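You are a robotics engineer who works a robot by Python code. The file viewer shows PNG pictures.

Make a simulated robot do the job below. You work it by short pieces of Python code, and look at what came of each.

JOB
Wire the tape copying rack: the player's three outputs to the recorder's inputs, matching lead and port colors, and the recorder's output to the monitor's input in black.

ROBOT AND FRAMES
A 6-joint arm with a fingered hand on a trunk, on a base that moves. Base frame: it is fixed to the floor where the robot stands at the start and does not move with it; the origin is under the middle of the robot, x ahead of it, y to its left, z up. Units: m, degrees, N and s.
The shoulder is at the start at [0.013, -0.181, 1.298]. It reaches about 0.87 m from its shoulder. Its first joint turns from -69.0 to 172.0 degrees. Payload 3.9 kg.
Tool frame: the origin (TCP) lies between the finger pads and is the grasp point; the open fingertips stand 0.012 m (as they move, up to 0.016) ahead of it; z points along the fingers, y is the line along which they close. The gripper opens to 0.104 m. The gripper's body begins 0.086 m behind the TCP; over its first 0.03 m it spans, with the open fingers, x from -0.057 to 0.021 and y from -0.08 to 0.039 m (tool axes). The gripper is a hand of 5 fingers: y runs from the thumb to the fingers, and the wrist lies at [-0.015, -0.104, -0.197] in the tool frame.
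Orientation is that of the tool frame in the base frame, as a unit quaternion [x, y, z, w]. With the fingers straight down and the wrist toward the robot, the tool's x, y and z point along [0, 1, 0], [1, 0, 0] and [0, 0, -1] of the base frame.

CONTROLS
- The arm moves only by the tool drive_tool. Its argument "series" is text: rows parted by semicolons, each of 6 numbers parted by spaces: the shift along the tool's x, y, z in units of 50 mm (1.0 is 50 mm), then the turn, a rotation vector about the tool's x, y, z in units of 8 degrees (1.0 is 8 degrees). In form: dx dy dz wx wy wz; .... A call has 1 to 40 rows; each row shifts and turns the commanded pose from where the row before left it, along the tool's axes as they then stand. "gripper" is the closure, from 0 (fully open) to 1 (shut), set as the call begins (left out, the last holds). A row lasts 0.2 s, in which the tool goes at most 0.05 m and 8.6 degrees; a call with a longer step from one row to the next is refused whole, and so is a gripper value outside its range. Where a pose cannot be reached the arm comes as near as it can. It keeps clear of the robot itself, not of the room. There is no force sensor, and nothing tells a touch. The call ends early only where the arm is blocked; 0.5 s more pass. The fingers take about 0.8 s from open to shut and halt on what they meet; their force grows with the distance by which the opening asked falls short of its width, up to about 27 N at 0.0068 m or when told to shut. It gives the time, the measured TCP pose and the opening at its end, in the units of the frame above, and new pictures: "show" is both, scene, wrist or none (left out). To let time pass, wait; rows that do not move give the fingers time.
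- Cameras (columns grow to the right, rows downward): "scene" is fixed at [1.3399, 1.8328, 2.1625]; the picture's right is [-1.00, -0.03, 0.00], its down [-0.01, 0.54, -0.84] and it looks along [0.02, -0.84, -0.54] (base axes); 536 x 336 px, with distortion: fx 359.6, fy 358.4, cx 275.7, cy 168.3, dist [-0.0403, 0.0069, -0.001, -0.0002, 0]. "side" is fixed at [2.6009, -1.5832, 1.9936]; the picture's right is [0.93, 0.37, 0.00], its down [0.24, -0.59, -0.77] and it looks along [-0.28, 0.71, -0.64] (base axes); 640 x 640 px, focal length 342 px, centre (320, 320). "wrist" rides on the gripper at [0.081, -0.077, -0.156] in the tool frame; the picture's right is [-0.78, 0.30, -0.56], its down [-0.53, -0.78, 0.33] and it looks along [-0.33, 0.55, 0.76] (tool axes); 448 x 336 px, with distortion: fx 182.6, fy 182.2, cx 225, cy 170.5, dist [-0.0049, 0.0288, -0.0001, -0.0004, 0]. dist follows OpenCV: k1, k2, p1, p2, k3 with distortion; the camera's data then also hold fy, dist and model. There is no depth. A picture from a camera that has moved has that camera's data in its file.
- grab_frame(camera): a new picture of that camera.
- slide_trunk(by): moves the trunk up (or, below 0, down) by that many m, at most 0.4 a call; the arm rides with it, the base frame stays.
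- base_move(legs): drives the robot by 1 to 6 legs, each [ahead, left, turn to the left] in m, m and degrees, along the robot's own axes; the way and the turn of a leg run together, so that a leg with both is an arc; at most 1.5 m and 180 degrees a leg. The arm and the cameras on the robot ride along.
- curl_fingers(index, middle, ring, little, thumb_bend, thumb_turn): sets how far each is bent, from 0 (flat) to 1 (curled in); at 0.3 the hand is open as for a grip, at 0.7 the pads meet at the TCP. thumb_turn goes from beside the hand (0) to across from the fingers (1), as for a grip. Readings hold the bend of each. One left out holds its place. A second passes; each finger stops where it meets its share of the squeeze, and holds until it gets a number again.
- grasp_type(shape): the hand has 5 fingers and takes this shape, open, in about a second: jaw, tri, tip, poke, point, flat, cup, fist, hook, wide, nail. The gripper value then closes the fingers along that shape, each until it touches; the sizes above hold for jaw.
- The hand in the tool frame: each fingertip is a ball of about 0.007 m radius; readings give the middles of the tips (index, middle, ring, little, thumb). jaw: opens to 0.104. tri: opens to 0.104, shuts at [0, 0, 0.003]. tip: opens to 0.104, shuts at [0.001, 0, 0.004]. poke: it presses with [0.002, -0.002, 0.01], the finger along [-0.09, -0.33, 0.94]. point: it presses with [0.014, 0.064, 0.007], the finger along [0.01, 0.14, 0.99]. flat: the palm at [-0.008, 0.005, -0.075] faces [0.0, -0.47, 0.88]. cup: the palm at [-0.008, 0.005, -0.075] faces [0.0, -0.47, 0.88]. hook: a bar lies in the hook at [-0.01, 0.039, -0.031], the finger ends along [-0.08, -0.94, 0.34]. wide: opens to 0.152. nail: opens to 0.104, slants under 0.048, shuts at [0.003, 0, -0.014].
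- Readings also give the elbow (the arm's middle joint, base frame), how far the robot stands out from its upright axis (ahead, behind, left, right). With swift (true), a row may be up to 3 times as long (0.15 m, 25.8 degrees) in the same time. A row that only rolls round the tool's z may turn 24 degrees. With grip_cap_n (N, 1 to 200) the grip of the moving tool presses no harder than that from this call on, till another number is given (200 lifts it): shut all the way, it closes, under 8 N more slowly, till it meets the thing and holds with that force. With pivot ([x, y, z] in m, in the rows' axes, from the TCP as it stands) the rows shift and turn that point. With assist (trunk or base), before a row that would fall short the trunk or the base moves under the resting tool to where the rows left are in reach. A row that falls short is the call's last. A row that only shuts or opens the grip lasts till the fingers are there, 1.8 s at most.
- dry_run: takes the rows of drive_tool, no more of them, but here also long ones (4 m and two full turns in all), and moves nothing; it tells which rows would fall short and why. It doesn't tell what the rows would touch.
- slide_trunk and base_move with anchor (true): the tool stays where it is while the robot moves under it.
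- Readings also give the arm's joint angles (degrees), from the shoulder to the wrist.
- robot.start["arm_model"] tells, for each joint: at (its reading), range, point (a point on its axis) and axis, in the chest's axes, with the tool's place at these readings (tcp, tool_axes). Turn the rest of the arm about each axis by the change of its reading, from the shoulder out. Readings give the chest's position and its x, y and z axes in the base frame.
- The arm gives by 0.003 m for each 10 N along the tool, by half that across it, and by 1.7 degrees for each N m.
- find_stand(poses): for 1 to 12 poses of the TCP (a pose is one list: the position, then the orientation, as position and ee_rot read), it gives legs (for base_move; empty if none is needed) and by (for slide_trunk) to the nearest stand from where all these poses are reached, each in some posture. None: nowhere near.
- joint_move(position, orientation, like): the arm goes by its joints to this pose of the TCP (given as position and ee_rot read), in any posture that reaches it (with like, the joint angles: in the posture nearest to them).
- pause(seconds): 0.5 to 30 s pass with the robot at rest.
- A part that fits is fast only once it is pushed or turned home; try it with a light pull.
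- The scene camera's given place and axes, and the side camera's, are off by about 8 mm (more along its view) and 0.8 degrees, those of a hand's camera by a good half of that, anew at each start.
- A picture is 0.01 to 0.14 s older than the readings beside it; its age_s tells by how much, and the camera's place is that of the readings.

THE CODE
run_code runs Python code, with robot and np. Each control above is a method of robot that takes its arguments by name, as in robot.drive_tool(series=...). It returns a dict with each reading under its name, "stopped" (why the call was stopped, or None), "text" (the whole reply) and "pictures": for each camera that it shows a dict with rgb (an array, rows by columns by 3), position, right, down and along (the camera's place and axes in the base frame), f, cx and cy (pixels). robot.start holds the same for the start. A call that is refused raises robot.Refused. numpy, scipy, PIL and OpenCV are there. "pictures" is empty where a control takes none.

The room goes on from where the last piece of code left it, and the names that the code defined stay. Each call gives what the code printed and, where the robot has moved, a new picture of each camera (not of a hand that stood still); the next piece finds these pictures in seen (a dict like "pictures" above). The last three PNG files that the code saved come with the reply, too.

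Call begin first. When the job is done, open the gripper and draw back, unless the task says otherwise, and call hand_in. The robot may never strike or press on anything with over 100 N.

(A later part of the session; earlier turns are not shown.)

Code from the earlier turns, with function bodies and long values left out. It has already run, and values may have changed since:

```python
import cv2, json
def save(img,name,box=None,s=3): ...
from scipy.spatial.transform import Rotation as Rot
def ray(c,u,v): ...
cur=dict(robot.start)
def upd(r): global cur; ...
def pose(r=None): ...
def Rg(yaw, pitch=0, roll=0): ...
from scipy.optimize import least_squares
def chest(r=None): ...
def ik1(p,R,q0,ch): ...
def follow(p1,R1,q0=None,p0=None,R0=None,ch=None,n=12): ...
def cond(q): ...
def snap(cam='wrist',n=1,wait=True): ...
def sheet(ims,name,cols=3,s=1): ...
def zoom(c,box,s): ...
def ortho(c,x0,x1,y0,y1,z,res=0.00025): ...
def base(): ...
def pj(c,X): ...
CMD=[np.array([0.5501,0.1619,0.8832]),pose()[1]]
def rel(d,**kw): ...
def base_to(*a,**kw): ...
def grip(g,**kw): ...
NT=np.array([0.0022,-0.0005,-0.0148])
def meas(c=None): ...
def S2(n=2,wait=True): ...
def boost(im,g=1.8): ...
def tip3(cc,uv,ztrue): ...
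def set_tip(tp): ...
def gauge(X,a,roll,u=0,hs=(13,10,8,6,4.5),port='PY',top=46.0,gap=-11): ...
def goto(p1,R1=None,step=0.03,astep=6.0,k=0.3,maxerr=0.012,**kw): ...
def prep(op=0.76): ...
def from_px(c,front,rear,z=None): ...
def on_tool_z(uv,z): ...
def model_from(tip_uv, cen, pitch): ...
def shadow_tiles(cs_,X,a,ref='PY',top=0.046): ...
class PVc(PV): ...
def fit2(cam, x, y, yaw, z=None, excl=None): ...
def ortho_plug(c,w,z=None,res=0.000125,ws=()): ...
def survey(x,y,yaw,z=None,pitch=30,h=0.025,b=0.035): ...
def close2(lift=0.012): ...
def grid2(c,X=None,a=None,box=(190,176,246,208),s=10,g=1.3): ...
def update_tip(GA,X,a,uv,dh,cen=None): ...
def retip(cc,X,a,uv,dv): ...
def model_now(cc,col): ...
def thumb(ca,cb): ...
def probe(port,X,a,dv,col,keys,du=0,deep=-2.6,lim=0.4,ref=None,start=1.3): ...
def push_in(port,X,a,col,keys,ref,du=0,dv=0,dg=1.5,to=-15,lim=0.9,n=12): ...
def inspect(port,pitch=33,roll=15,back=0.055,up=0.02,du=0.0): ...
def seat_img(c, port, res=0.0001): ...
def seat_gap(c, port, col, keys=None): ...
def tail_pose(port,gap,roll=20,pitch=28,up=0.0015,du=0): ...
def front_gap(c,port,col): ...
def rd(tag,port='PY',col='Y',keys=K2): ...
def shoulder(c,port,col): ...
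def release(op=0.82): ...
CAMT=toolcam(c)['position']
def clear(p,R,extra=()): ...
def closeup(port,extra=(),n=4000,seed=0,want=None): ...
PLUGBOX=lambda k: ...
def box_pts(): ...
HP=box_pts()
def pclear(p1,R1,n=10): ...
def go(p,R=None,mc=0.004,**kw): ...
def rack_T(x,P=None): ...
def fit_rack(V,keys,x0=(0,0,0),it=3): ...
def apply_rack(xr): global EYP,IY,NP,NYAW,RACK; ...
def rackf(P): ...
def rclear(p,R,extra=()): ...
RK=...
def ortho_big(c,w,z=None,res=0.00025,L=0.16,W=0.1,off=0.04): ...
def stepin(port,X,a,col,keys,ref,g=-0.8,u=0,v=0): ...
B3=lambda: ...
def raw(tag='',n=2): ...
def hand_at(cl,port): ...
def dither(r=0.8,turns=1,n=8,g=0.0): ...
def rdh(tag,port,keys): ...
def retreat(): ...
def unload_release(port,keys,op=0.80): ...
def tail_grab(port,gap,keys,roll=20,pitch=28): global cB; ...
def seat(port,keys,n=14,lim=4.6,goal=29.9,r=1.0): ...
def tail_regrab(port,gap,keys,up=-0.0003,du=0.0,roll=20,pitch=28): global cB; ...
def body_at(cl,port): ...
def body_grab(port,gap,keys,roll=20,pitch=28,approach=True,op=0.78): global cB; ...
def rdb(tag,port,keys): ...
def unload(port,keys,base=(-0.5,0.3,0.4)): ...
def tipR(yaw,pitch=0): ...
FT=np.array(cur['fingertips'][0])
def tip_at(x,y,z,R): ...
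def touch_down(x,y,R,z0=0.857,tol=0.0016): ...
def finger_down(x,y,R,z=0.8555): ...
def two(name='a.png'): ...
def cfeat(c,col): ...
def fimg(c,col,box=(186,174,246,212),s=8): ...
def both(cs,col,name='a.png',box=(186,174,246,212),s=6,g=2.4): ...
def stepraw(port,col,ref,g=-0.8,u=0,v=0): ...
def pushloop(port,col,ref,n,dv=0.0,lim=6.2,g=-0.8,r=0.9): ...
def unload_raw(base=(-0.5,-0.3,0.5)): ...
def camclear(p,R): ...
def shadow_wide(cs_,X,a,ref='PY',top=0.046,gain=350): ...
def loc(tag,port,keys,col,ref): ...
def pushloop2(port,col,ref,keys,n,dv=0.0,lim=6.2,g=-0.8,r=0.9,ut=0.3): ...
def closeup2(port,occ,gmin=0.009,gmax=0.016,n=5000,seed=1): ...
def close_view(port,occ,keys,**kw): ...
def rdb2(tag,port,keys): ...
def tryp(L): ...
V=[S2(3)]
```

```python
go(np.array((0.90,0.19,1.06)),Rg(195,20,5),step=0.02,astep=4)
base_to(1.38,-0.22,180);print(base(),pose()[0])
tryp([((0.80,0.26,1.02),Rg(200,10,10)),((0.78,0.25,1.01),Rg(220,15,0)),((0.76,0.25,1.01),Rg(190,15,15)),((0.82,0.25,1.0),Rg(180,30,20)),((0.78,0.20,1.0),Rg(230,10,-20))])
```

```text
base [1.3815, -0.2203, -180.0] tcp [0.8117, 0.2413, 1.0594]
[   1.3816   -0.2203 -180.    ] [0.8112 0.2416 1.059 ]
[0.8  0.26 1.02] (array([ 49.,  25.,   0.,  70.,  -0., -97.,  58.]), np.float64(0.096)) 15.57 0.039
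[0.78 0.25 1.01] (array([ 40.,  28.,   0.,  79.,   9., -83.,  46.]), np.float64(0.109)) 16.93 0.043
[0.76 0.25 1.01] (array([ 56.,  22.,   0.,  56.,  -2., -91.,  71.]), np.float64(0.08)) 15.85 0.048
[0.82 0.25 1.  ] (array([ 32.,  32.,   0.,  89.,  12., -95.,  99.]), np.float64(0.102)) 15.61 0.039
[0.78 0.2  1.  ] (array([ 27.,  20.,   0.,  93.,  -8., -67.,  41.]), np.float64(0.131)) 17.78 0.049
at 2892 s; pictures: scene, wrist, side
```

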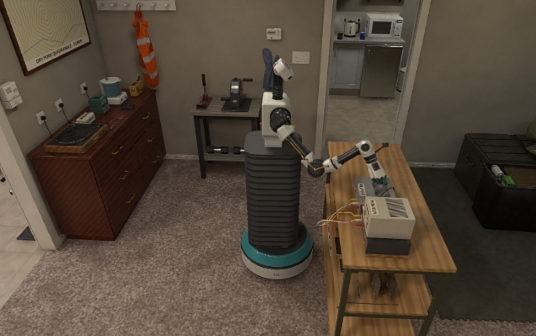

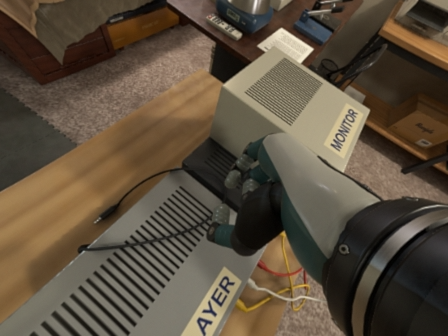

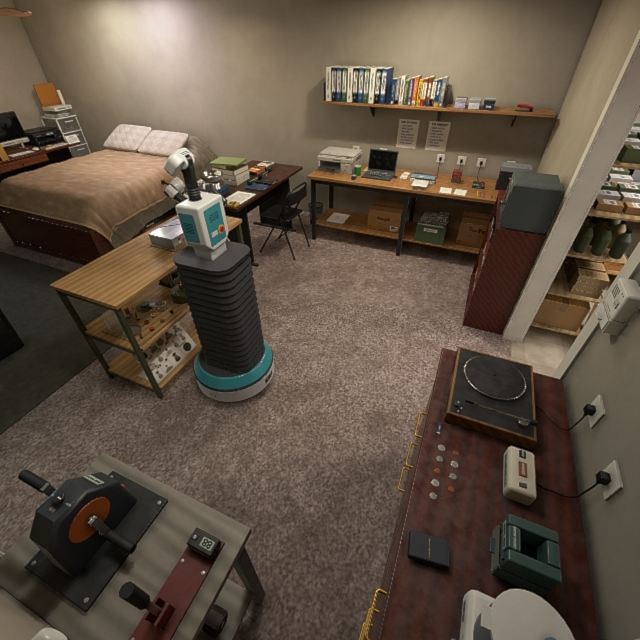

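```python
V=[]
for p,R in [((0.86,0.26,1.0),Rg(180,30,20)),((0.84,0.30,1.01),Rg(180,15,15)),((0.76,0.25,1.01),Rg(180,15,15))]:
    try: go(np.array(p),R,step=0.015,astep=4);V.append(S2(3))
    except Exception as e: print(e)
sheet([cv2.resize(boost(v['rgb'],1.6),None,fx=2,fy=2,interpolation=cv2.INTER_CUBIC) for v in V],'a.png',2)
print([v['position'].round(3) for v in V])
```

```text
[array([0.872, 0.244, 1.198]), array([0.805, 0.268, 1.204]), array([0.725, 0.217, 1.206])]
at 2898 s; pictures: scene, wrist, side, a.png
```

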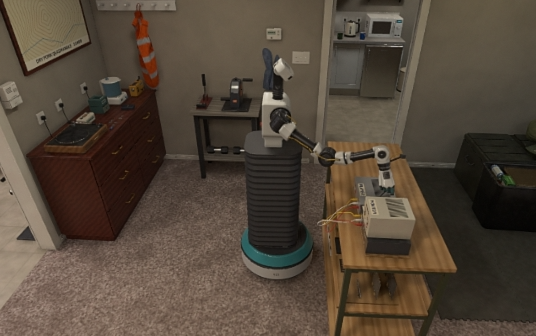

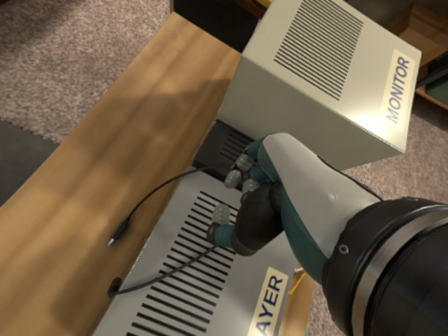

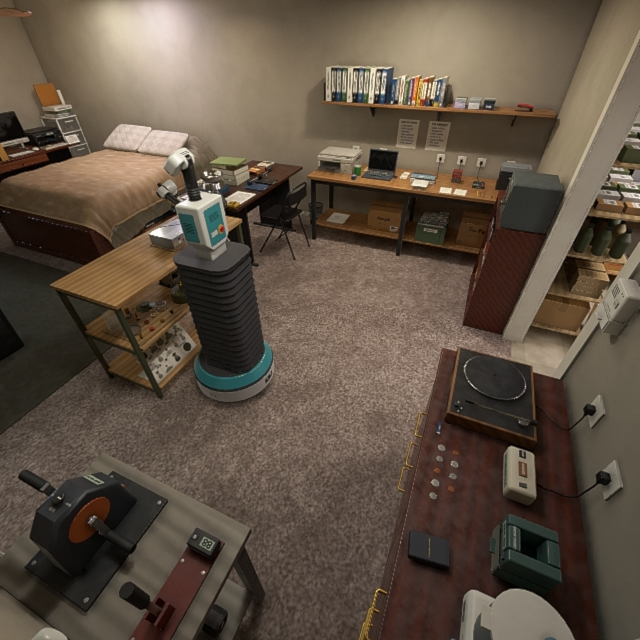

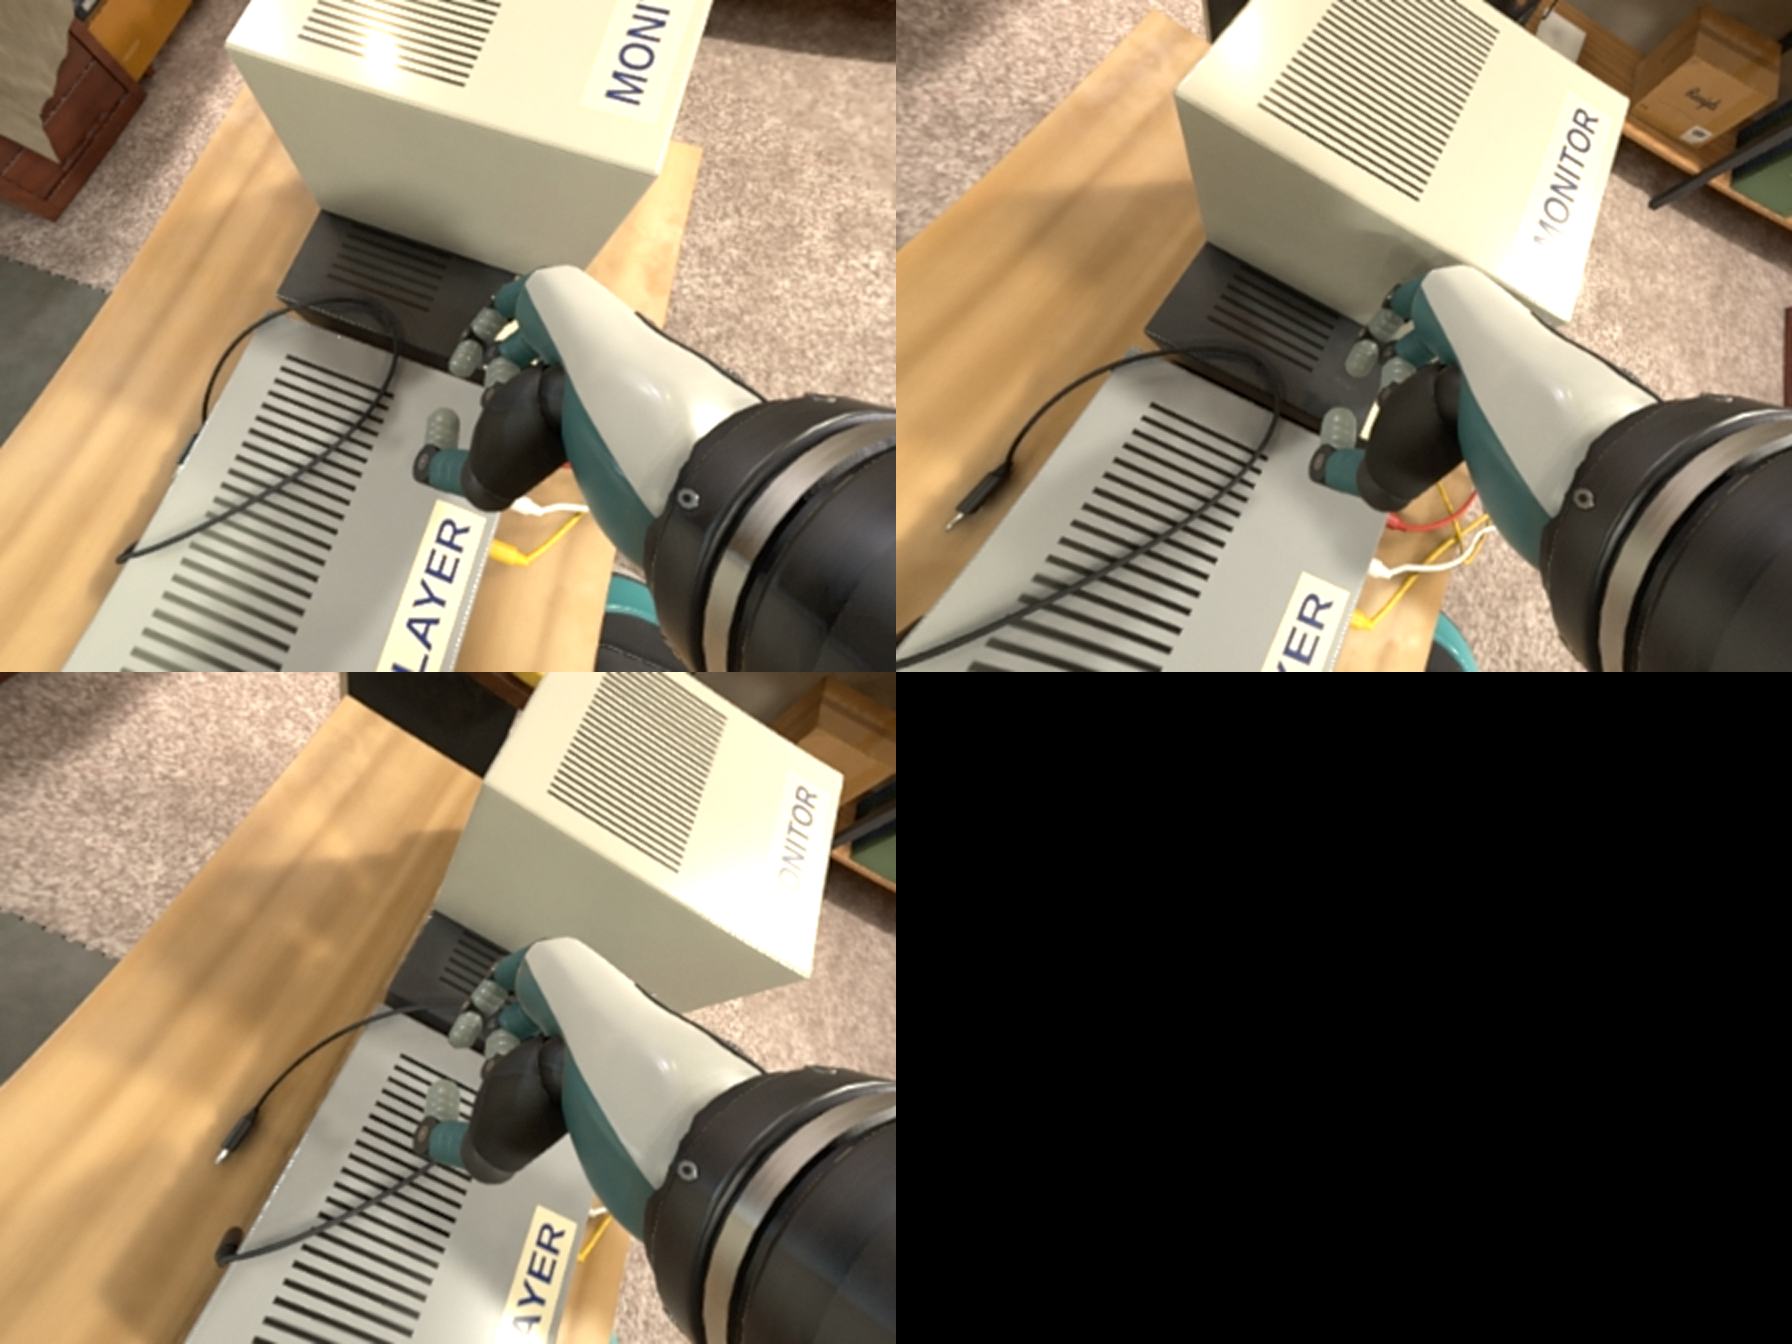

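```python
from scipy.interpolate import splprep,splev,CubicSpline
T0=np.array([(122,558),(160,543),(210,522),(260,496),(310,466),(350,434),(378,398),(394,365),(397,340),(385,315),(360,302),(330,300),(295,306),(260,322),(232,347),(212,380),(205,405),(204,425)])/2-0.25
T1=np.array([(0,660),(50,638),(100,617),(150,597),(200,574),(250,546),(300,512),(345,472),(372,437),(384,405),(377,378),(355,358),(320,349),(280,349),(240,357),(200,372),(160,396),(130,428),(112,460)])/2-0.25
T2=np.array([(222,588),(260,582),(300,568),(340,547),(380,525),(430,495),(430,336),(400,341),(360,355),(320,377),(290,400),(268,420),(256,438)])/2-0.25
def onz(c,uv,z):
    o,d=ray(c,*uv);return o+d*(z-o[2])/d[2]
def curve(Cp,n=300): return CubicSpline(np.linspace(0,1,len(Cp)),Cp)(np.linspace(0,1,n))
def pdist(P,T):
    A=P[:-1][None];B=P[1:][None];Q=T[:,None];t=np.clip(((Q-A)*(B-A)).sum(2)/np.maximum(((B-A)**2).sum(2),1e-12),0,1);D_=Q-(A+t[...,None]*(B-A));i=np.linalg.norm(D_,axis=2).argmin(1);dd=D_[np.arange(len(T)),i];tt=(B-A)[0][i];tt=tt/np.linalg.norm(tt,axis=1)[:,None]
    return dd[:,0]*tt[:,1]-dd[:,1]*tt[:,0]
P0=np.array([onz(V[0],uv,z) for uv,z in zip(T0,[.95]*5+[.96]*6+[.955,.95,.94,.92,.90,.88,.86])])
s_=np.r_[0,np.cumsum(np.linalg.norm(np.diff(P0,axis=0),axis=1))];C0=np.stack([np.interp(np.linspace(0,s_[-1],12),s_,P0[:,k]) for k in range(3)],1)
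def f(x):
    Cp=x.reshape(-1,3);P=curve(Cp);L=np.linalg.norm(np.diff(Cp,axis=0),axis=1)
    return np.r_[np.concatenate([pdist(pj(v,P),T) for v,T in zip(V,(T0,T1,T2))])/0.5,(pj(V[0],P[0])[0]-T0[0]),(pj(V[2],P[0])[0]-T2[0]),(pj(V[1],P[-1])[0]-T1[-1]),(pj(V[2],P[-1])[0]-T2[-1]),np.diff(L)*1e3,np.diff(Cp,3,axis=0).ravel()*100]
s=least_squares(f,C0.ravel());CP=s.x.reshape(-1,3);print(np.abs(s.fun[:50]).mean()*0.5);PC=curve(CP,23);print(PC.round(4));print(np.linalg.norm(np.diff(curve(CP),axis=0),axis=1).sum())
print(rackf(PC).round(3)[::2])
```

```text
0.7391318851152914
[[0.6965 0.1143 0.9394]
 [0.7152 0.1287 0.9442]
 [0.7336 0.1438 0.9465]
 [0.7513 0.1596 0.9468]
 [0.768  0.1764 0.9457]
 [0.7834 0.1943 0.9438]
 [0.7966 0.2132 0.9422]
 [0.8066 0.2334 0.9418]
 [0.8139 0.2551 0.9434]
 [0.8177 0.2781 0.9469]
 [0.8133 0.2982 0.95  ]
 [0.797  0.3111 0.9506]
 [0.7752 0.3148 0.9505]
 [0.7549 0.309  0.9512]
 [0.7367 0.2976 0.9513]
 [0.7199 0.2847 0.9487]
 [0.705  0.271  0.9428]
 [0.6926 0.2564 0.9336]
 [0.6821 0.2418 0.9218]
 [0.6732 0.2279 0.9082]
 [0.6655 0.2145 0.8934]
 [0.6593 0.2012 0.8778]
 [0.6546 0.1876 0.8619]]
0.4897718007834415
[[-0.215 -0.075  0.939]
 [-0.179 -0.044  0.946]
 [-0.147 -0.009  0.946]
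 [-0.12   0.029  0.942]
 [-0.104  0.071  0.943]
 [-0.107  0.114  0.95 ]
 [-0.146  0.129  0.95 ]
 [-0.183  0.11   0.951]
 [-0.214  0.082  0.943]
 [-0.235  0.052  0.922]
 [-0.251  0.024  0.893]
 [-0.26  -0.004  0.862]]
at 2898 s; pictures: none, as the robot has not moved
```

```python
print(NT,FT);
prep(0.72)
for p,R in [((0.80,0.30,0.99),Rg(185,15,-10)),((0.82,0.31,0.98),Rg(185,30,0)),((0.84,0.31,0.975),Rg(180,30,0)),((0.785,0.313,0.937),Rg(185,10,0)),((0.785,0.313,0.937),Rg(185,20,0)),((0.785,0.313,0.937),Rg(185,30,0))]: tryp([(p,R)]);print(rclear(np.array(p),R))
go(np.array((0.84,0.30,0.985)),Rg(180,25,0),step=0.012,astep=3);V.append(S2(4))
ims=[boost(ortho(v,0.70,0.88,0.24,0.38,0.942,res=0.0003),2.6) for v in (V[0],V[1],V[3])]
sheet(ims,'a.png',2)
```

```text
[ 0.0022 -0.0005 -0.0148] [0.0021 0.0058 0.0053]
[0.8  0.3  0.99] (array([ 40.,  21.,   0.,  69., -24., -83.,  77.]), np.float64(0.11)) 22.27 0.029
0.029367768338176142
[0.82 0.31 0.98] (array([ 27.,  32.,   0.,  84.,  -3., -78.,  89.]), np.float64(0.113)) 22.13 0.01
0.009829222497425988
[0.84  0.31  0.975] (array([ 24.,  32.,   0.,  88.,  -5., -82.,  95.]), np.float64(0.111)) 21.76 0.019
0.018618663978347206
[0.785 0.313 0.937] (array([ 49.,  22.,   0.,  49., -18., -78.,  75.]), np.float64(0.075)) 22.92 0.0
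0.0004297910510741021
[0.785 0.313 0.937] (array([ 40.,  24.,   0.,  61., -12., -74.,  81.]), np.float64(0.096)) 23.04 0.001
0.0006642161546925873
[0.785 0.313 0.937] (array([ 32.,  27.,   0.,  69.,  -8., -68.,  89.]), np.float64(0.11)) 23.16 -0.009
-0.009019237886466747
at 2903 s; pictures: scene, wrist, side, a.png
```

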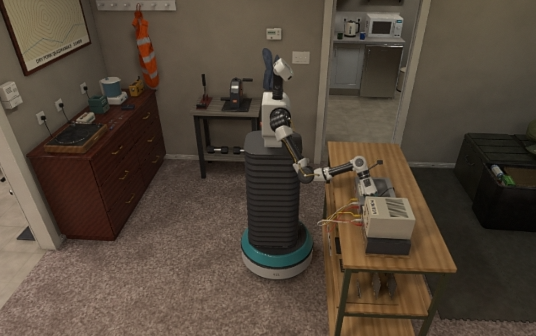

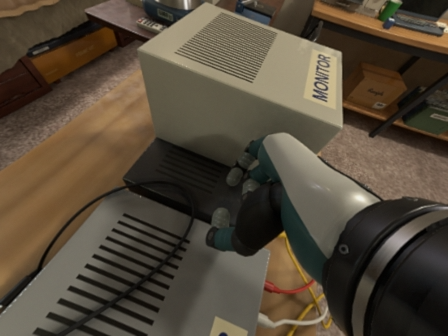

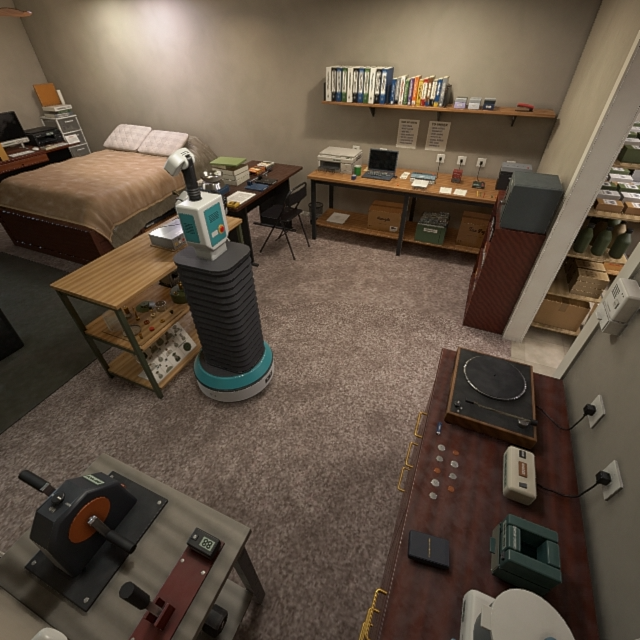

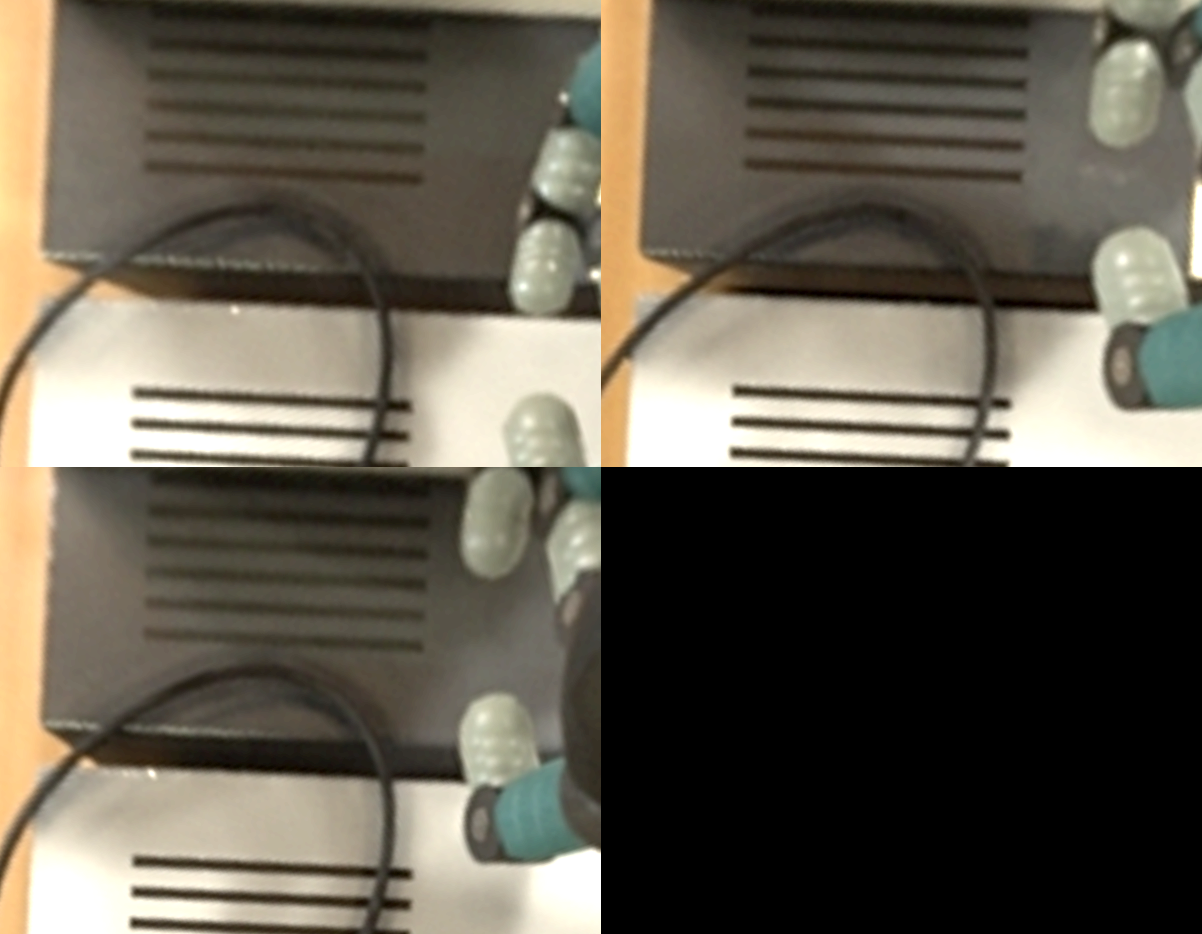

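```python
def mclear(p,R):
    Pw=rackf(p+np.r_[HP,[CAMT]]@R.T);rad=np.r_[np.zeros(len(HP)),0.025];lo,hi=RK[2]
    o=np.maximum(np.array(lo)-Pw,Pw-np.array(hi));d=np.linalg.norm(np.maximum(o,0),axis=1)+np.minimum(o.max(1),0)-rad;i=d.argmin();return round(d[i],4),np.r_[HP,[CAMT]][i].round(3)
print(HP.shape,HP.min(0),HP.max(0),cur['fingertips'],cur['gripper_width'])
for yaw in (165,175,185,195):
  for pitch in (0,10,20):
    R=Rg(yaw,pitch,0);p=np.array([0.772,0.3135,0.949])-R@NT;q,m=follow(p,R);print(yaw,pitch,mclear(p,R),None if q is None else round(cond(q),3))
```

```text
(127, 3) [-0.075 -0.164 -0.197] [ 0.045  0.045 -0.006] [[0.0021, 0.0222, -0.0136], [-0.0096, -0.0069, -0.0572], [-0.0252, -0.0099, -0.0624], [-0.0366, -0.0105, -0.0677], [0.0023, -0.0224, -0.0145]] 0.0288
165 0 (np.float64(0.0181), array([ 0.024,  0.045, -0.03 ])) None
165 10 (np.float64(0.0188), array([ 0.024,  0.045, -0.03 ])) None
165 20 (np.float64(0.0195), array([ 0.024,  0.045, -0.03 ])) 0.06
175 0 (np.float64(0.0209), array([ 0.024,  0.045, -0.03 ])) None
175 10 (np.float64(0.021), array([ 0.024,  0.045, -0.03 ])) 0.045
175 20 (np.float64(0.0211), array([ 0.024,  0.045, -0.03 ])) 0.076
185 0 (np.float64(0.0141), array([-0.058,  0.045, -0.03 ])) 0.017
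185 10 (np.float64(0.0115), array([-0.058,  0.045, -0.13 ])) 0.062
185 20 (np.float64(0.0093), array([-0.058,  0.045, -0.13 ])) 0.085
195 0 (np.float64(0.0056), array([-0.058,  0.045, -0.03 ])) 0.045
195 10 (np.float64(-0.0002), array([-0.058,  0.045, -0.13 ])) 0.073
195 20 (np.float64(-0.0053), array([-0.058,  0.045, -0.13 ])) 0.091
at 2903 s; pictures: none, as the robot has not moved
```

```python
prep(0.80)
R=Rg(180,15,0);p=np.array([0.772,0.316,0.9485])-R@NT;print(mclear(p,R),cur['gripper_width'])
go(p+[0,0,0.03],R,step=0.012,astep=3);c0=S2(3)
go(p+[0,0,0.012],R,step=0.006);c1=S2(3)
sheet([boost(zoom(x,(180,150,280,240),6),2.4) for x in (c0,c1)],'a.png',2)
```

```text
(np.float64(0.0152), array([-0.058,  0.045, -0.13 ])) 0.0209
at 2910 s; pictures: scene, wrist, side, a.png
```

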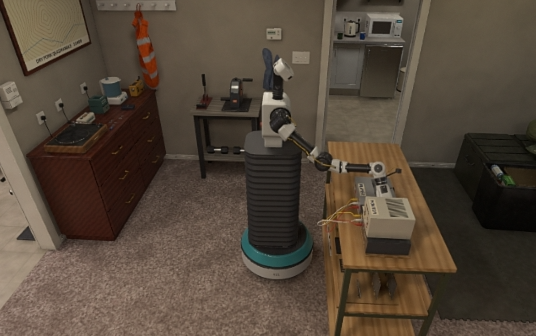

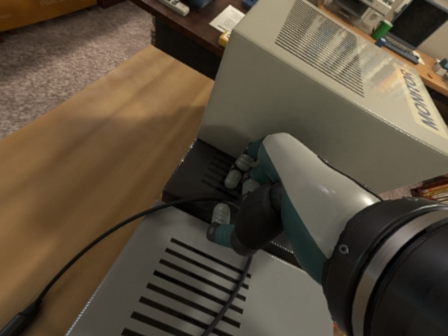

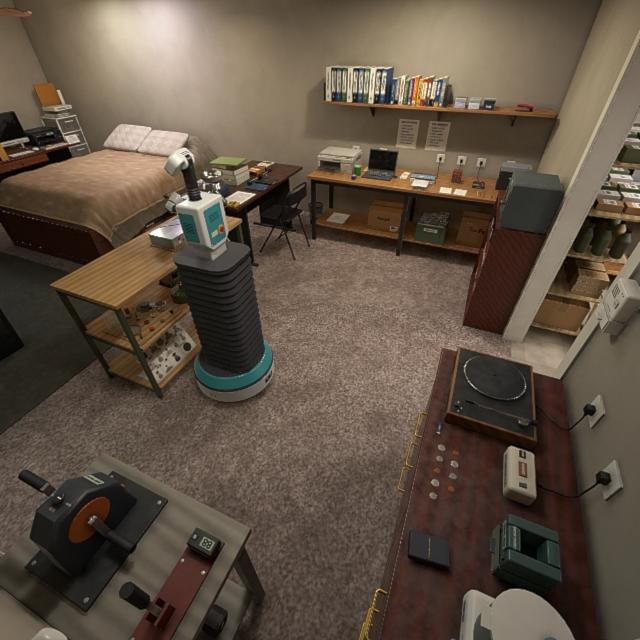

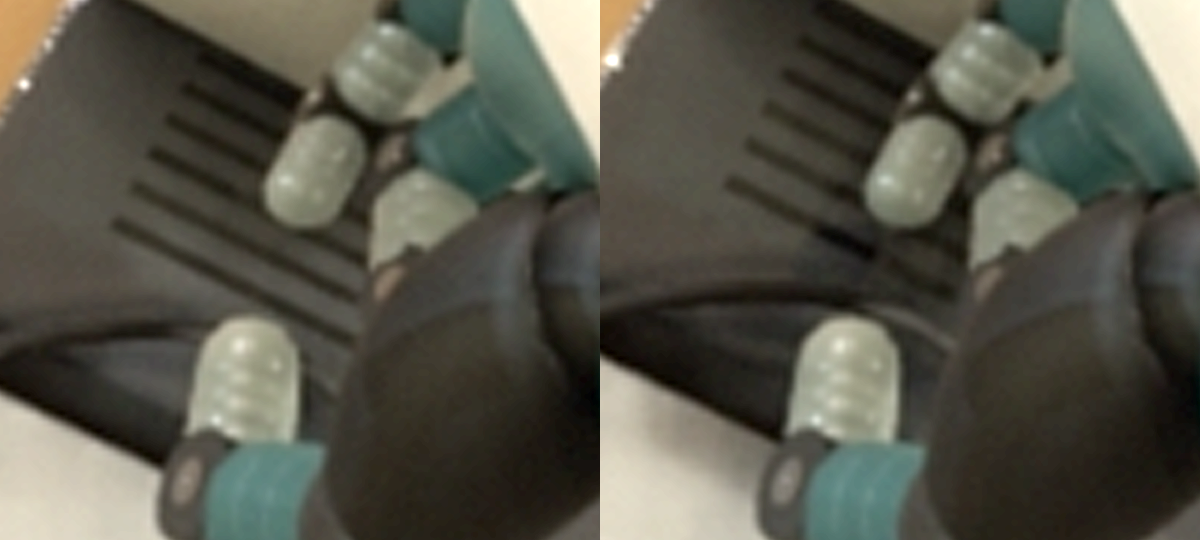

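```python
def descend2(p,R,tol=0.0015,last=0.005,dz=0.001):
    goto(p+[0,0,last],R,step=0.004,k=0)
    e0=meas()[0][2]-CMD[0][2]
    while CMD[0][2]>p[2]+1e-5:
        rel([0,0,-min(dz,CMD[0][2]-p[2])]);e=meas()[0][2]-CMD[0][2];print(round(CMD[0][2]-p[2],4),round(e,4),round((meas()[0]+R@NT)[2],4))
        if e-e0>tol: break
descend2(p-[0,0,0.001],R)
c0=S2(3);grip(1.0,grip_cap_n=5);upd(robot.pause(seconds=1));c1=S2(3);print(cur['gripper_width'],cur['fingertips'][0],cur['fingertips'][4])
rel([0,0,0.006]);rel([0,0,0.008]);c2=S2(3);print(cur['gripper_width'])
sheet([boost(zoom(x,(180,150,280,240),5),2.4) for x in (c0,c1,c2)],'a.png',3)
```

```text
0.004 -0.0009 0.9506
0.003 -0.0004 0.9501
0.002 0.0003 0.9498
0.0 [0.0041, 0.0042, -0.013] [0.0032, -0.0101, -0.015]
0.0
at 2917 s; pictures: scene, wrist, side, a.png
```

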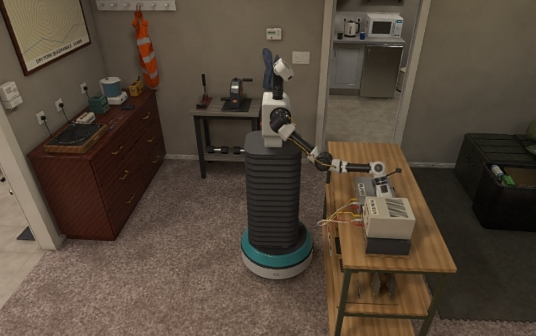

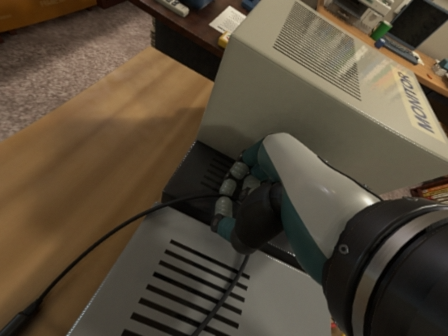

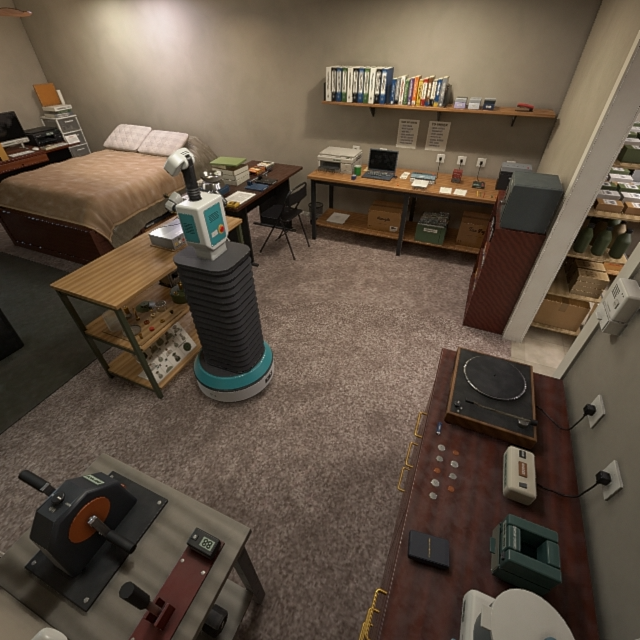

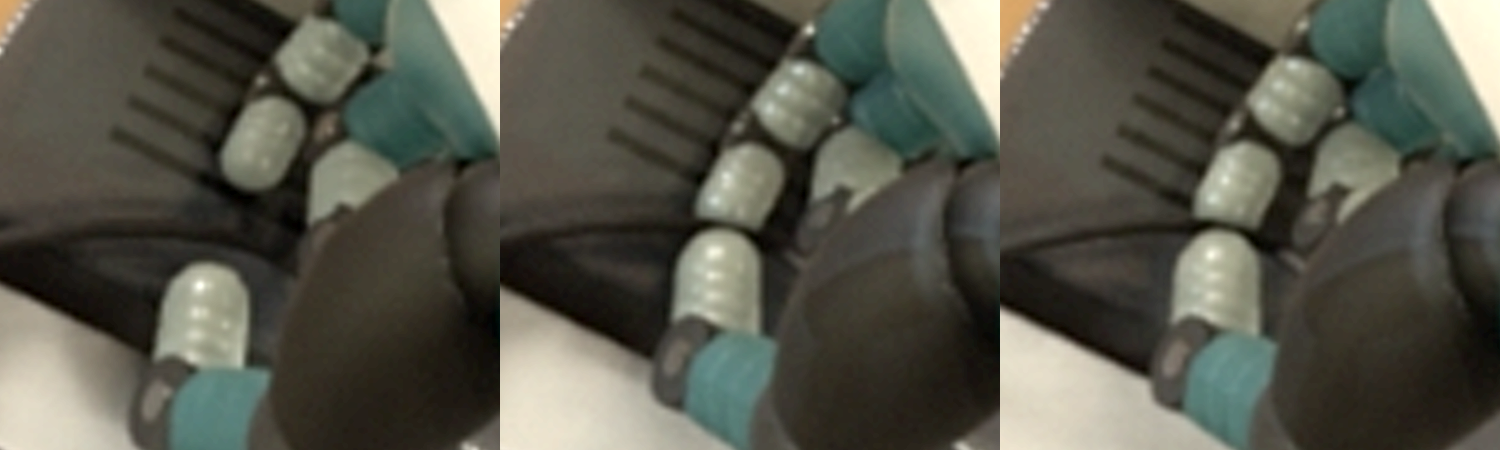

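```python
rel([0,-0.01,0.02]);c3=S2(3);rel([0,-0.02,0.025]);c4=S2(4);print(cur['gripper_width'],cur['fingertips'][0],cur['fingertips'][4])
sheet([boost(zoom(x,(200,178,252,218),11),2.4) for x in (c1,c2,c3,c4)],'a.png',2)
```

```text
0.0 [0.0052, 0.0062, -0.0129] [0.0032, -0.0101, -0.015]
at 2922 s; pictures: scene, wrist, side, a.png
```

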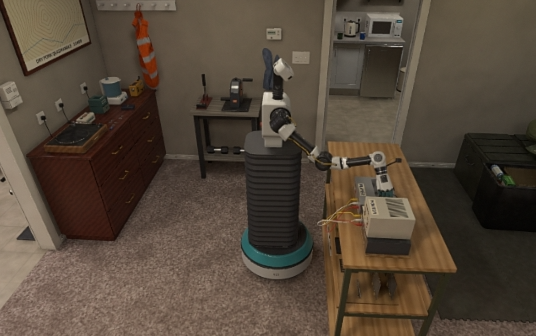

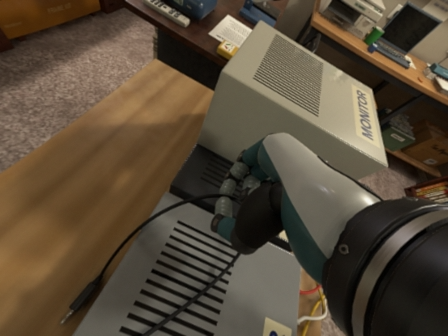

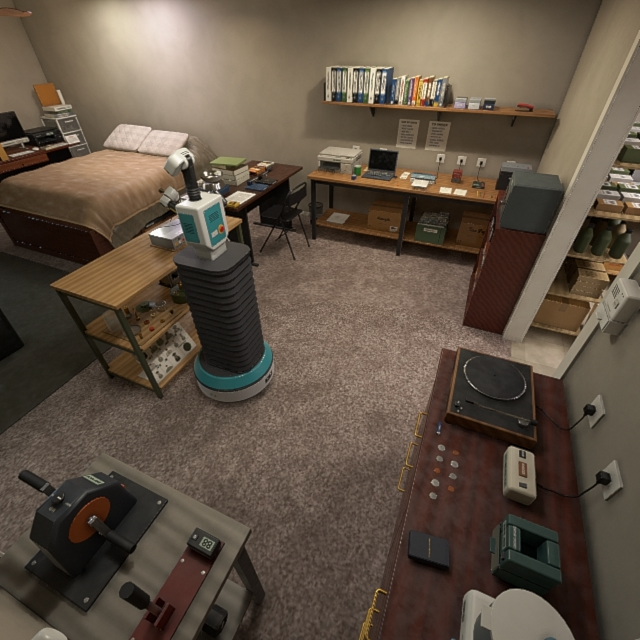

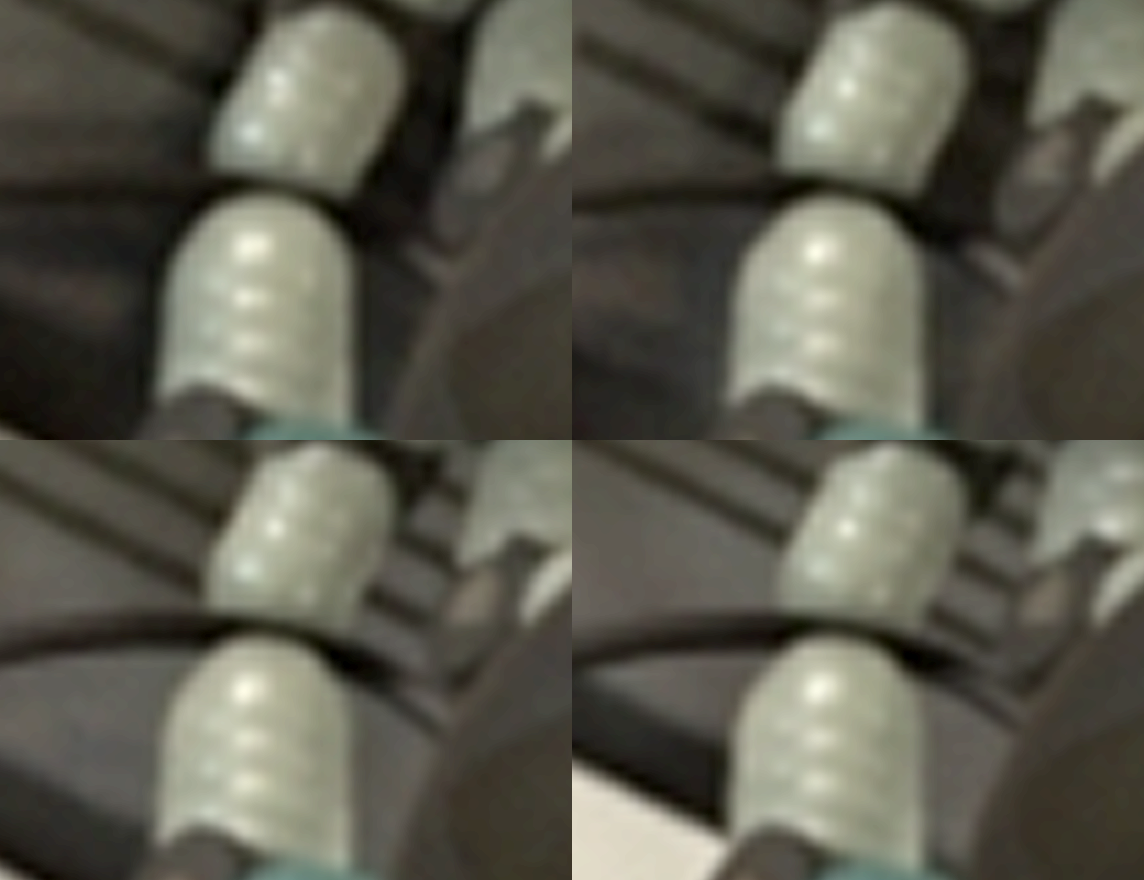

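```python
def chain(L,ch=None):
    q=None;p0,R0=pose()
    for p,R in L:
        p=np.array(p);q,m=follow(p,R,q0=q,p0=p0,R0=R0,ch=ch);print(p.round(3),None if q is None else (q.round(),round(cond(q),3)),round(m,2),round(rclear(p,R),3))
        if q is None: return
        p0,R0=p,R
print(cur['trunk travel left (down, up)'],cur['elbow'],cur['chest position'])
L=[((0.755,0.24,1.08),Rg(190,15,-25)),((0.74,0.19,1.19),Rg(205,10,-45)),((0.74,0.17,1.28),Rg(215,5,-55)),((0.76,0.15,1.28),Rg(262,0,-55)),((0.80,0.15,1.20),Rg(262,0,-50)),((0.90,0.15,1.10),Rg(262,0,-35)),((0.97,0.15,1.0),Rg(262,0,-20))]
chain(L)
```

```text
[-0.379, 0.078] [1.1115, 0.0671, 1.091] [1.4059, -0.2175, 1.275]
[0.755 0.24  1.08 ] (array([ 47.,  11.,   0.,  69., -46., -79.,  70.]), np.float64(0.115)) 29.91 0.099
[0.74 0.19 1.19] (array([ 47.,   5.,   0.,  78., -59., -68.,  55.]), np.float64(0.115)) 28.01 0.213
[0.74 0.17 1.28] (array([ 51.,   3.,   0.,  84., -59., -61.,  42.]), np.float64(0.109)) 26.34 0.274
[0.76 0.15 1.28] (array([ 39.,  28.,   0., 111.,  10., -57.,  17.]), np.float64(0.108)) 27.13 0.245
[0.8  0.15 1.2 ] (array([ 23.,  35.,   0., 118.,   9., -54.,  27.]), np.float64(0.082)) 25.68 0.2
[0.9  0.15 1.1 ] None 0.83 0.141
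at 2922 s; pictures: none, as the robot has not moved
```

```python
go(np.array(L[0][0]),L[0][1],step=0.010,astep=3,k=0);c5=S2(2);print(cur['fingertips'][0],cur['fingertips'][4])
go(np.array(L[1][0]),L[1][1],step=0.010,astep=3,k=0);c6=S2(2);print(cur['fingertips'][0],cur['fingertips'][4])
sheet([boost(zoom(x,(200,178,252,218),11),2.4) for x in (c5,c6)],'a.png',2)
two()
```

```text
[0.0052, 0.0062, -0.0129] [0.0032, -0.0101, -0.015]
[0.0052, 0.0062, -0.0129] [0.0032, -0.0101, -0.015]
at 2931 s; pictures: scene, wrist, side, a.png
```

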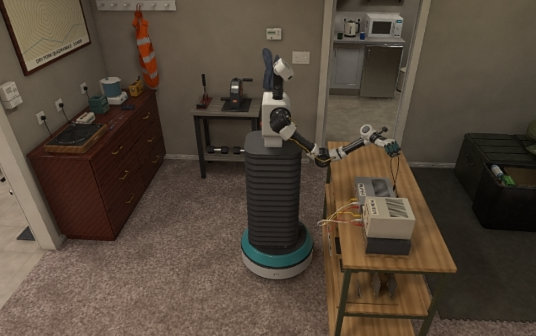

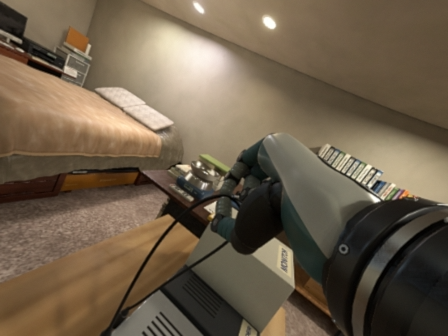

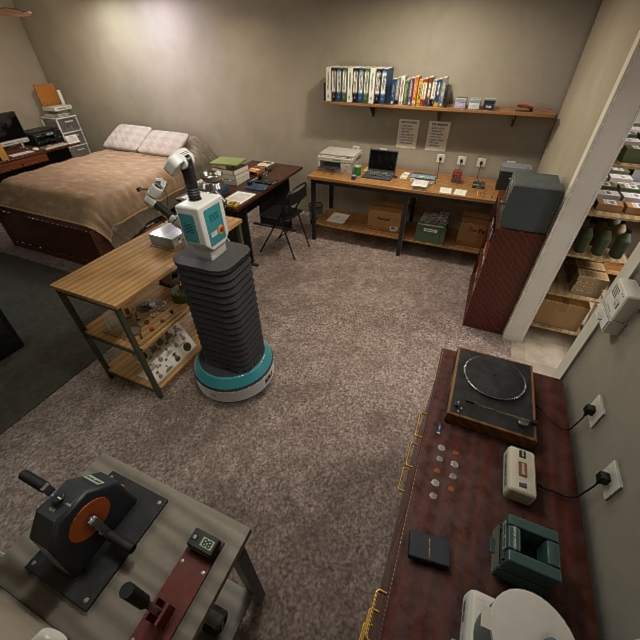

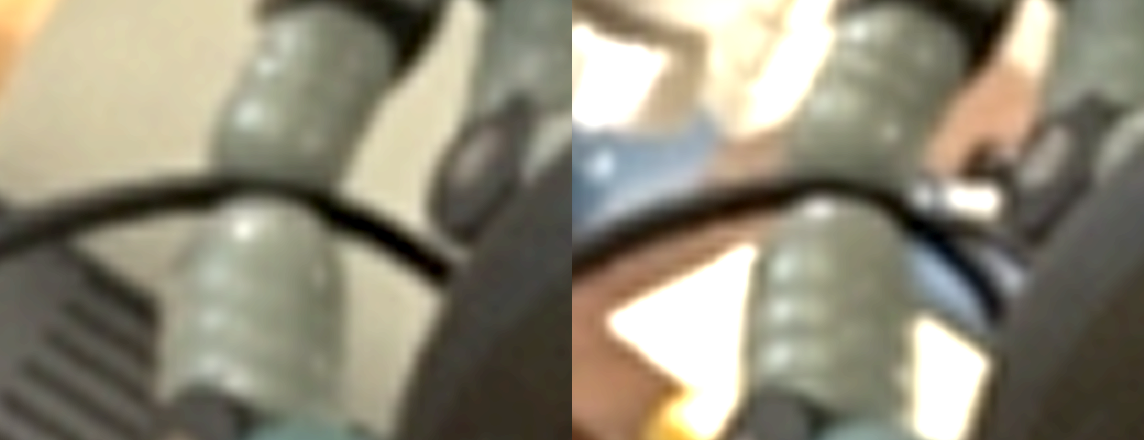

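```python
chain([((0.715,0.16,1.22),Rg(210,5,-55)),((0.715,0.15,1.29),Rg(215,5,-55))])
go(np.array((0.715,0.16,1.22)),Rg(210,5,-55),step=0.008,astep=3,k=0)
go(np.array((0.715,0.15,1.29)),Rg(215,5,-55),step=0.008,astep=3,k=0);upd(robot.pause(seconds=1));print(cur['fingertips'][0],cur['fingertips'][4])
s_=snap('scene',4,False);save(boost(zoom(s_,(350,110,430,210),8),1.4),'a.png',s=1)
```

```text
[0.715 0.16  1.22 ] (array([ 49.,   1.,   0.,  72., -72., -60.,  59.]), np.float64(0.102)) 24.41 0.242
[0.715 0.15  1.29 ] (array([ 55.,   1.,   0.,  77., -63., -60.,  46.]), np.float64(0.105)) 23.58 0.297
[0.0052, 0.0062, -0.0129] [0.0032, -0.0101, -0.015]
at 2937 s; pictures: scene, wrist, side, a.png
```

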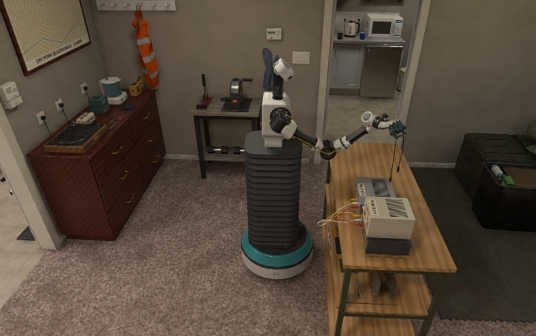

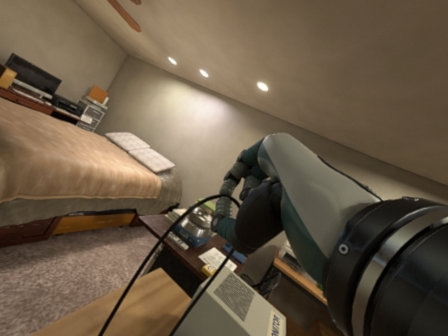

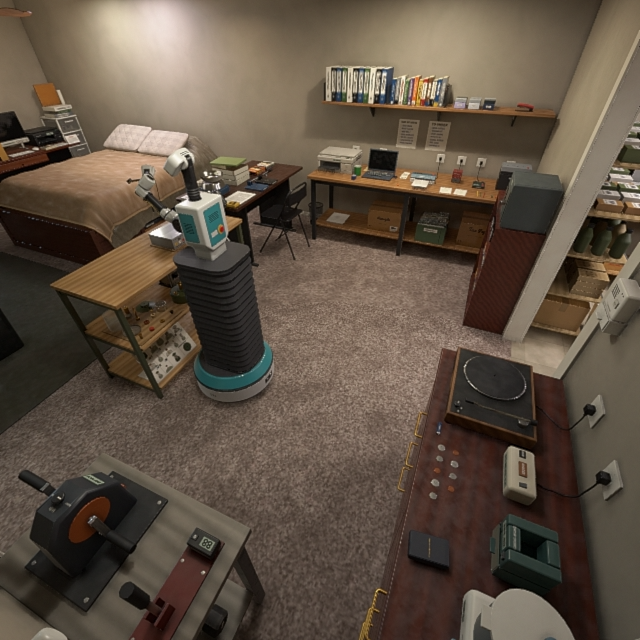

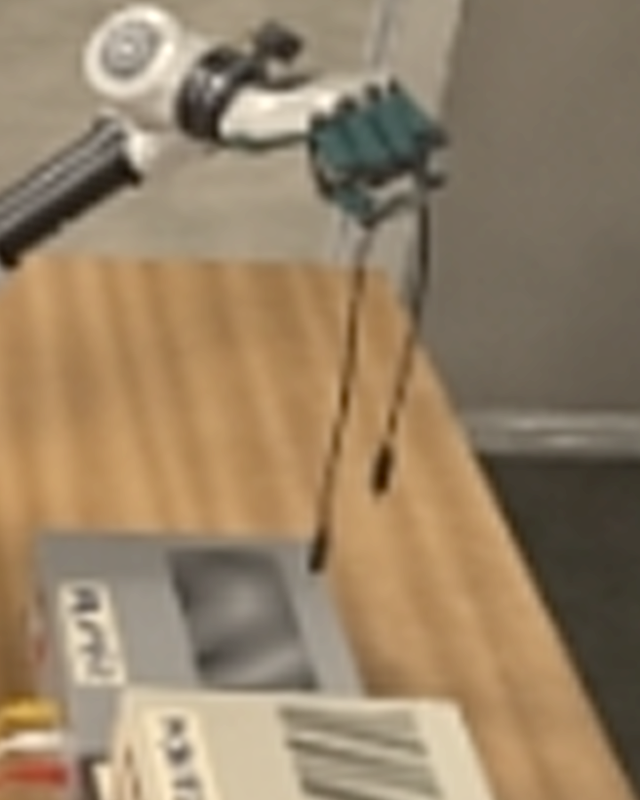

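```python
chain([((0.75,0.15,1.29),Rg(258,0,-55))])
ch=chest();print(ch)
def chain2(L,dx,dy,q0):
    ch=chest();ch=(ch[0]+np.array([dx,dy,0]),ch[1]);p0,R0=np.array(L[0][0]),L[0][1];q=ik1(p0,R0,q0,ch)
    print(dx,dy,None if q is None else (q.round(),cond(q)))
    if q is None:return
    for p,R in L[1:]:
        p=np.array(p);q,m=follow(p,R,q0=q,p0=p0,R0=R0,ch=ch);print('  ',p.round(3),None if q is None else (q.round(),round(cond(q),3)),round(m,2),round(rclear(p,R),3))
        if q is None: return
        p0,R0=p,R
L2=[((0.75,0.15,1.29),Rg(258,0,-55)),((0.76,0.15,1.25),Rg(258,0,-55)),((0.84,0.15,1.19),Rg(258,0,-50)),((0.93,0.15,1.10),Rg(258,0,-40)),((1.0,0.15,1.02),Rg(258,0,-25)),((1.03,0.15,0.97),Rg(258,0,-15))]
for dx,dy in [(0.14,0),(0.18,0.0),(0.18,0.08),(0.16,-0.05)]: chain2(L2,dx,dy,np.array([50,20,0,80,0,-50,20.]))
```

```text
[0.75 0.15 1.29] (array([ 43.,  23.,   0., 108.,   3., -59.,  16.]), np.float64(0.118)) 24.18 0.256
(array([ 1.4054, -0.2175,  1.2765]), array([[-0.9998,  0.0038, -0.0194],
       [-0.0038, -1.    ,  0.002 ],
       [-0.0194,  0.0021,  0.9998]]))
0.14 0 (array([ 62.,  13.,   0.,  68.,  -2., -38.,   8.]), np.float64(0.09633179527229428))
   [0.76 0.15 1.25] (array([ 56.,  13.,   0.,  72.,  -3., -36.,  10.]), np.float64(0.093)) 35.59 0.23
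   [0.84 0.15 1.19] (array([ 39.,  18.,   0.,  95.,  -0., -47.,  14.]), np.float64(0.12)) 36.46 0.198
   [0.93 0.15 1.1 ] (array([ 20.,  26.,   0., 112.,   3., -55.,  23.]), np.float64(0.109)) 32.23 0.144
   [1.   0.15 1.02] (array([  7.,  33.,   0., 119.,  10., -65.,  29.]), np.float64(0.08)) 24.56 0.113
   [1.03 0.15 0.97] (array([  4.,  35.,   0., 119.,  14., -70.,  29.]), np.float64(0.078)) 24.46 0.097
0.18 0.0 (array([ 70.,  11.,   0.,  51.,  -5., -29.,   8.]), np.float64(0.07134908063190454))
   [0.76 0.15 1.25] (array([ 64.,  11.,   0.,  56.,  -5., -28.,  10.]), np.float64(0.07)) 33.89 0.23
   [0.84 0.15 1.19] (array([ 45.,  15.,   0.,  84.,  -1., -42.,  12.]), np.float64(0.108)) 34.59 0.198
   [0.93 0.15 1.1 ] (array([ 27.,  21.,   0., 103.,   2., -53.,  18.]), np.float64(0.126)) 38.62 0.144
   [1.   0.15 1.02] (array([ 16.,  27.,   0., 111.,   9., -65.,  22.]), np.float64(0.105)) 32.84 0.113
   [1.03 0.15 0.97] (array([ 13.,  28.,   0., 111.,  13., -71.,  21.]), np.float64(0.101)) 32.73 0.097
0.18 0.08 (array([ 68.,   3.,   0.,  55., -19., -31.,  17.]), np.float64(0.06867300556347898))
   [0.76 0.15 1.25] (array([ 61.,   3.,   0.,  60., -20., -30.,  19.]), np.float64(0.067)) 25.71 0.23
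   [0.84 0.15 1.19] (array([ 45.,   4.,   0.,  87., -14., -45.,  13.]), np.float64(0.105)) 25.87 0.198
   [0.93 0.15 1.1 ] (array([ 28.,   5.,   0., 106., -10., -57.,  12.]), np.float64(0.123)) 26.67 0.144
   [1.   0.15 1.02] (array([ 19.,   7.,   0., 114.,  -6., -71.,  13.]), np.float64(0.114)) 28.31 0.113
   [1.03 0.15 0.97] (array([ 16.,   9.,   0., 114.,  -3., -78.,  13.]), np.float64(0.111)) 29.84 0.097
0.16 -0.05 (array([ 69.,  17.,   0.,  55.,   6., -31.,   2.]), np.float64(0.08052503510234678))
   [0.76 0.15 1.25] (array([ 62.,  17.,   0.,  60.,   6., -30.,   4.]), np.float64(0.078)) 39.78 0.23
   [0.84 0.15 1.19] (array([ 43.,  24.,   0.,  86.,   7., -42.,  12.]), np.float64(0.109)) 40.87 0.198
   [0.93 0.15 1.1 ] (array([ 22.,  33.,   0., 104.,  10., -49.,  24.]), np.float64(0.115)) 40.41 0.144
   [1.   0.15 1.02] (array([  9.,  42.,   0., 111.,  17., -58.,  30.]), np.float64(0.083)) 32.54 0.113
   [1.03 0.15 0.97] (array([  5.,  43.,   0., 111.,  22., -63.,  29.]), np.float64(0.08)) 32.44 0.097
at 2937 s; pictures: none, as the robot has not moved
```

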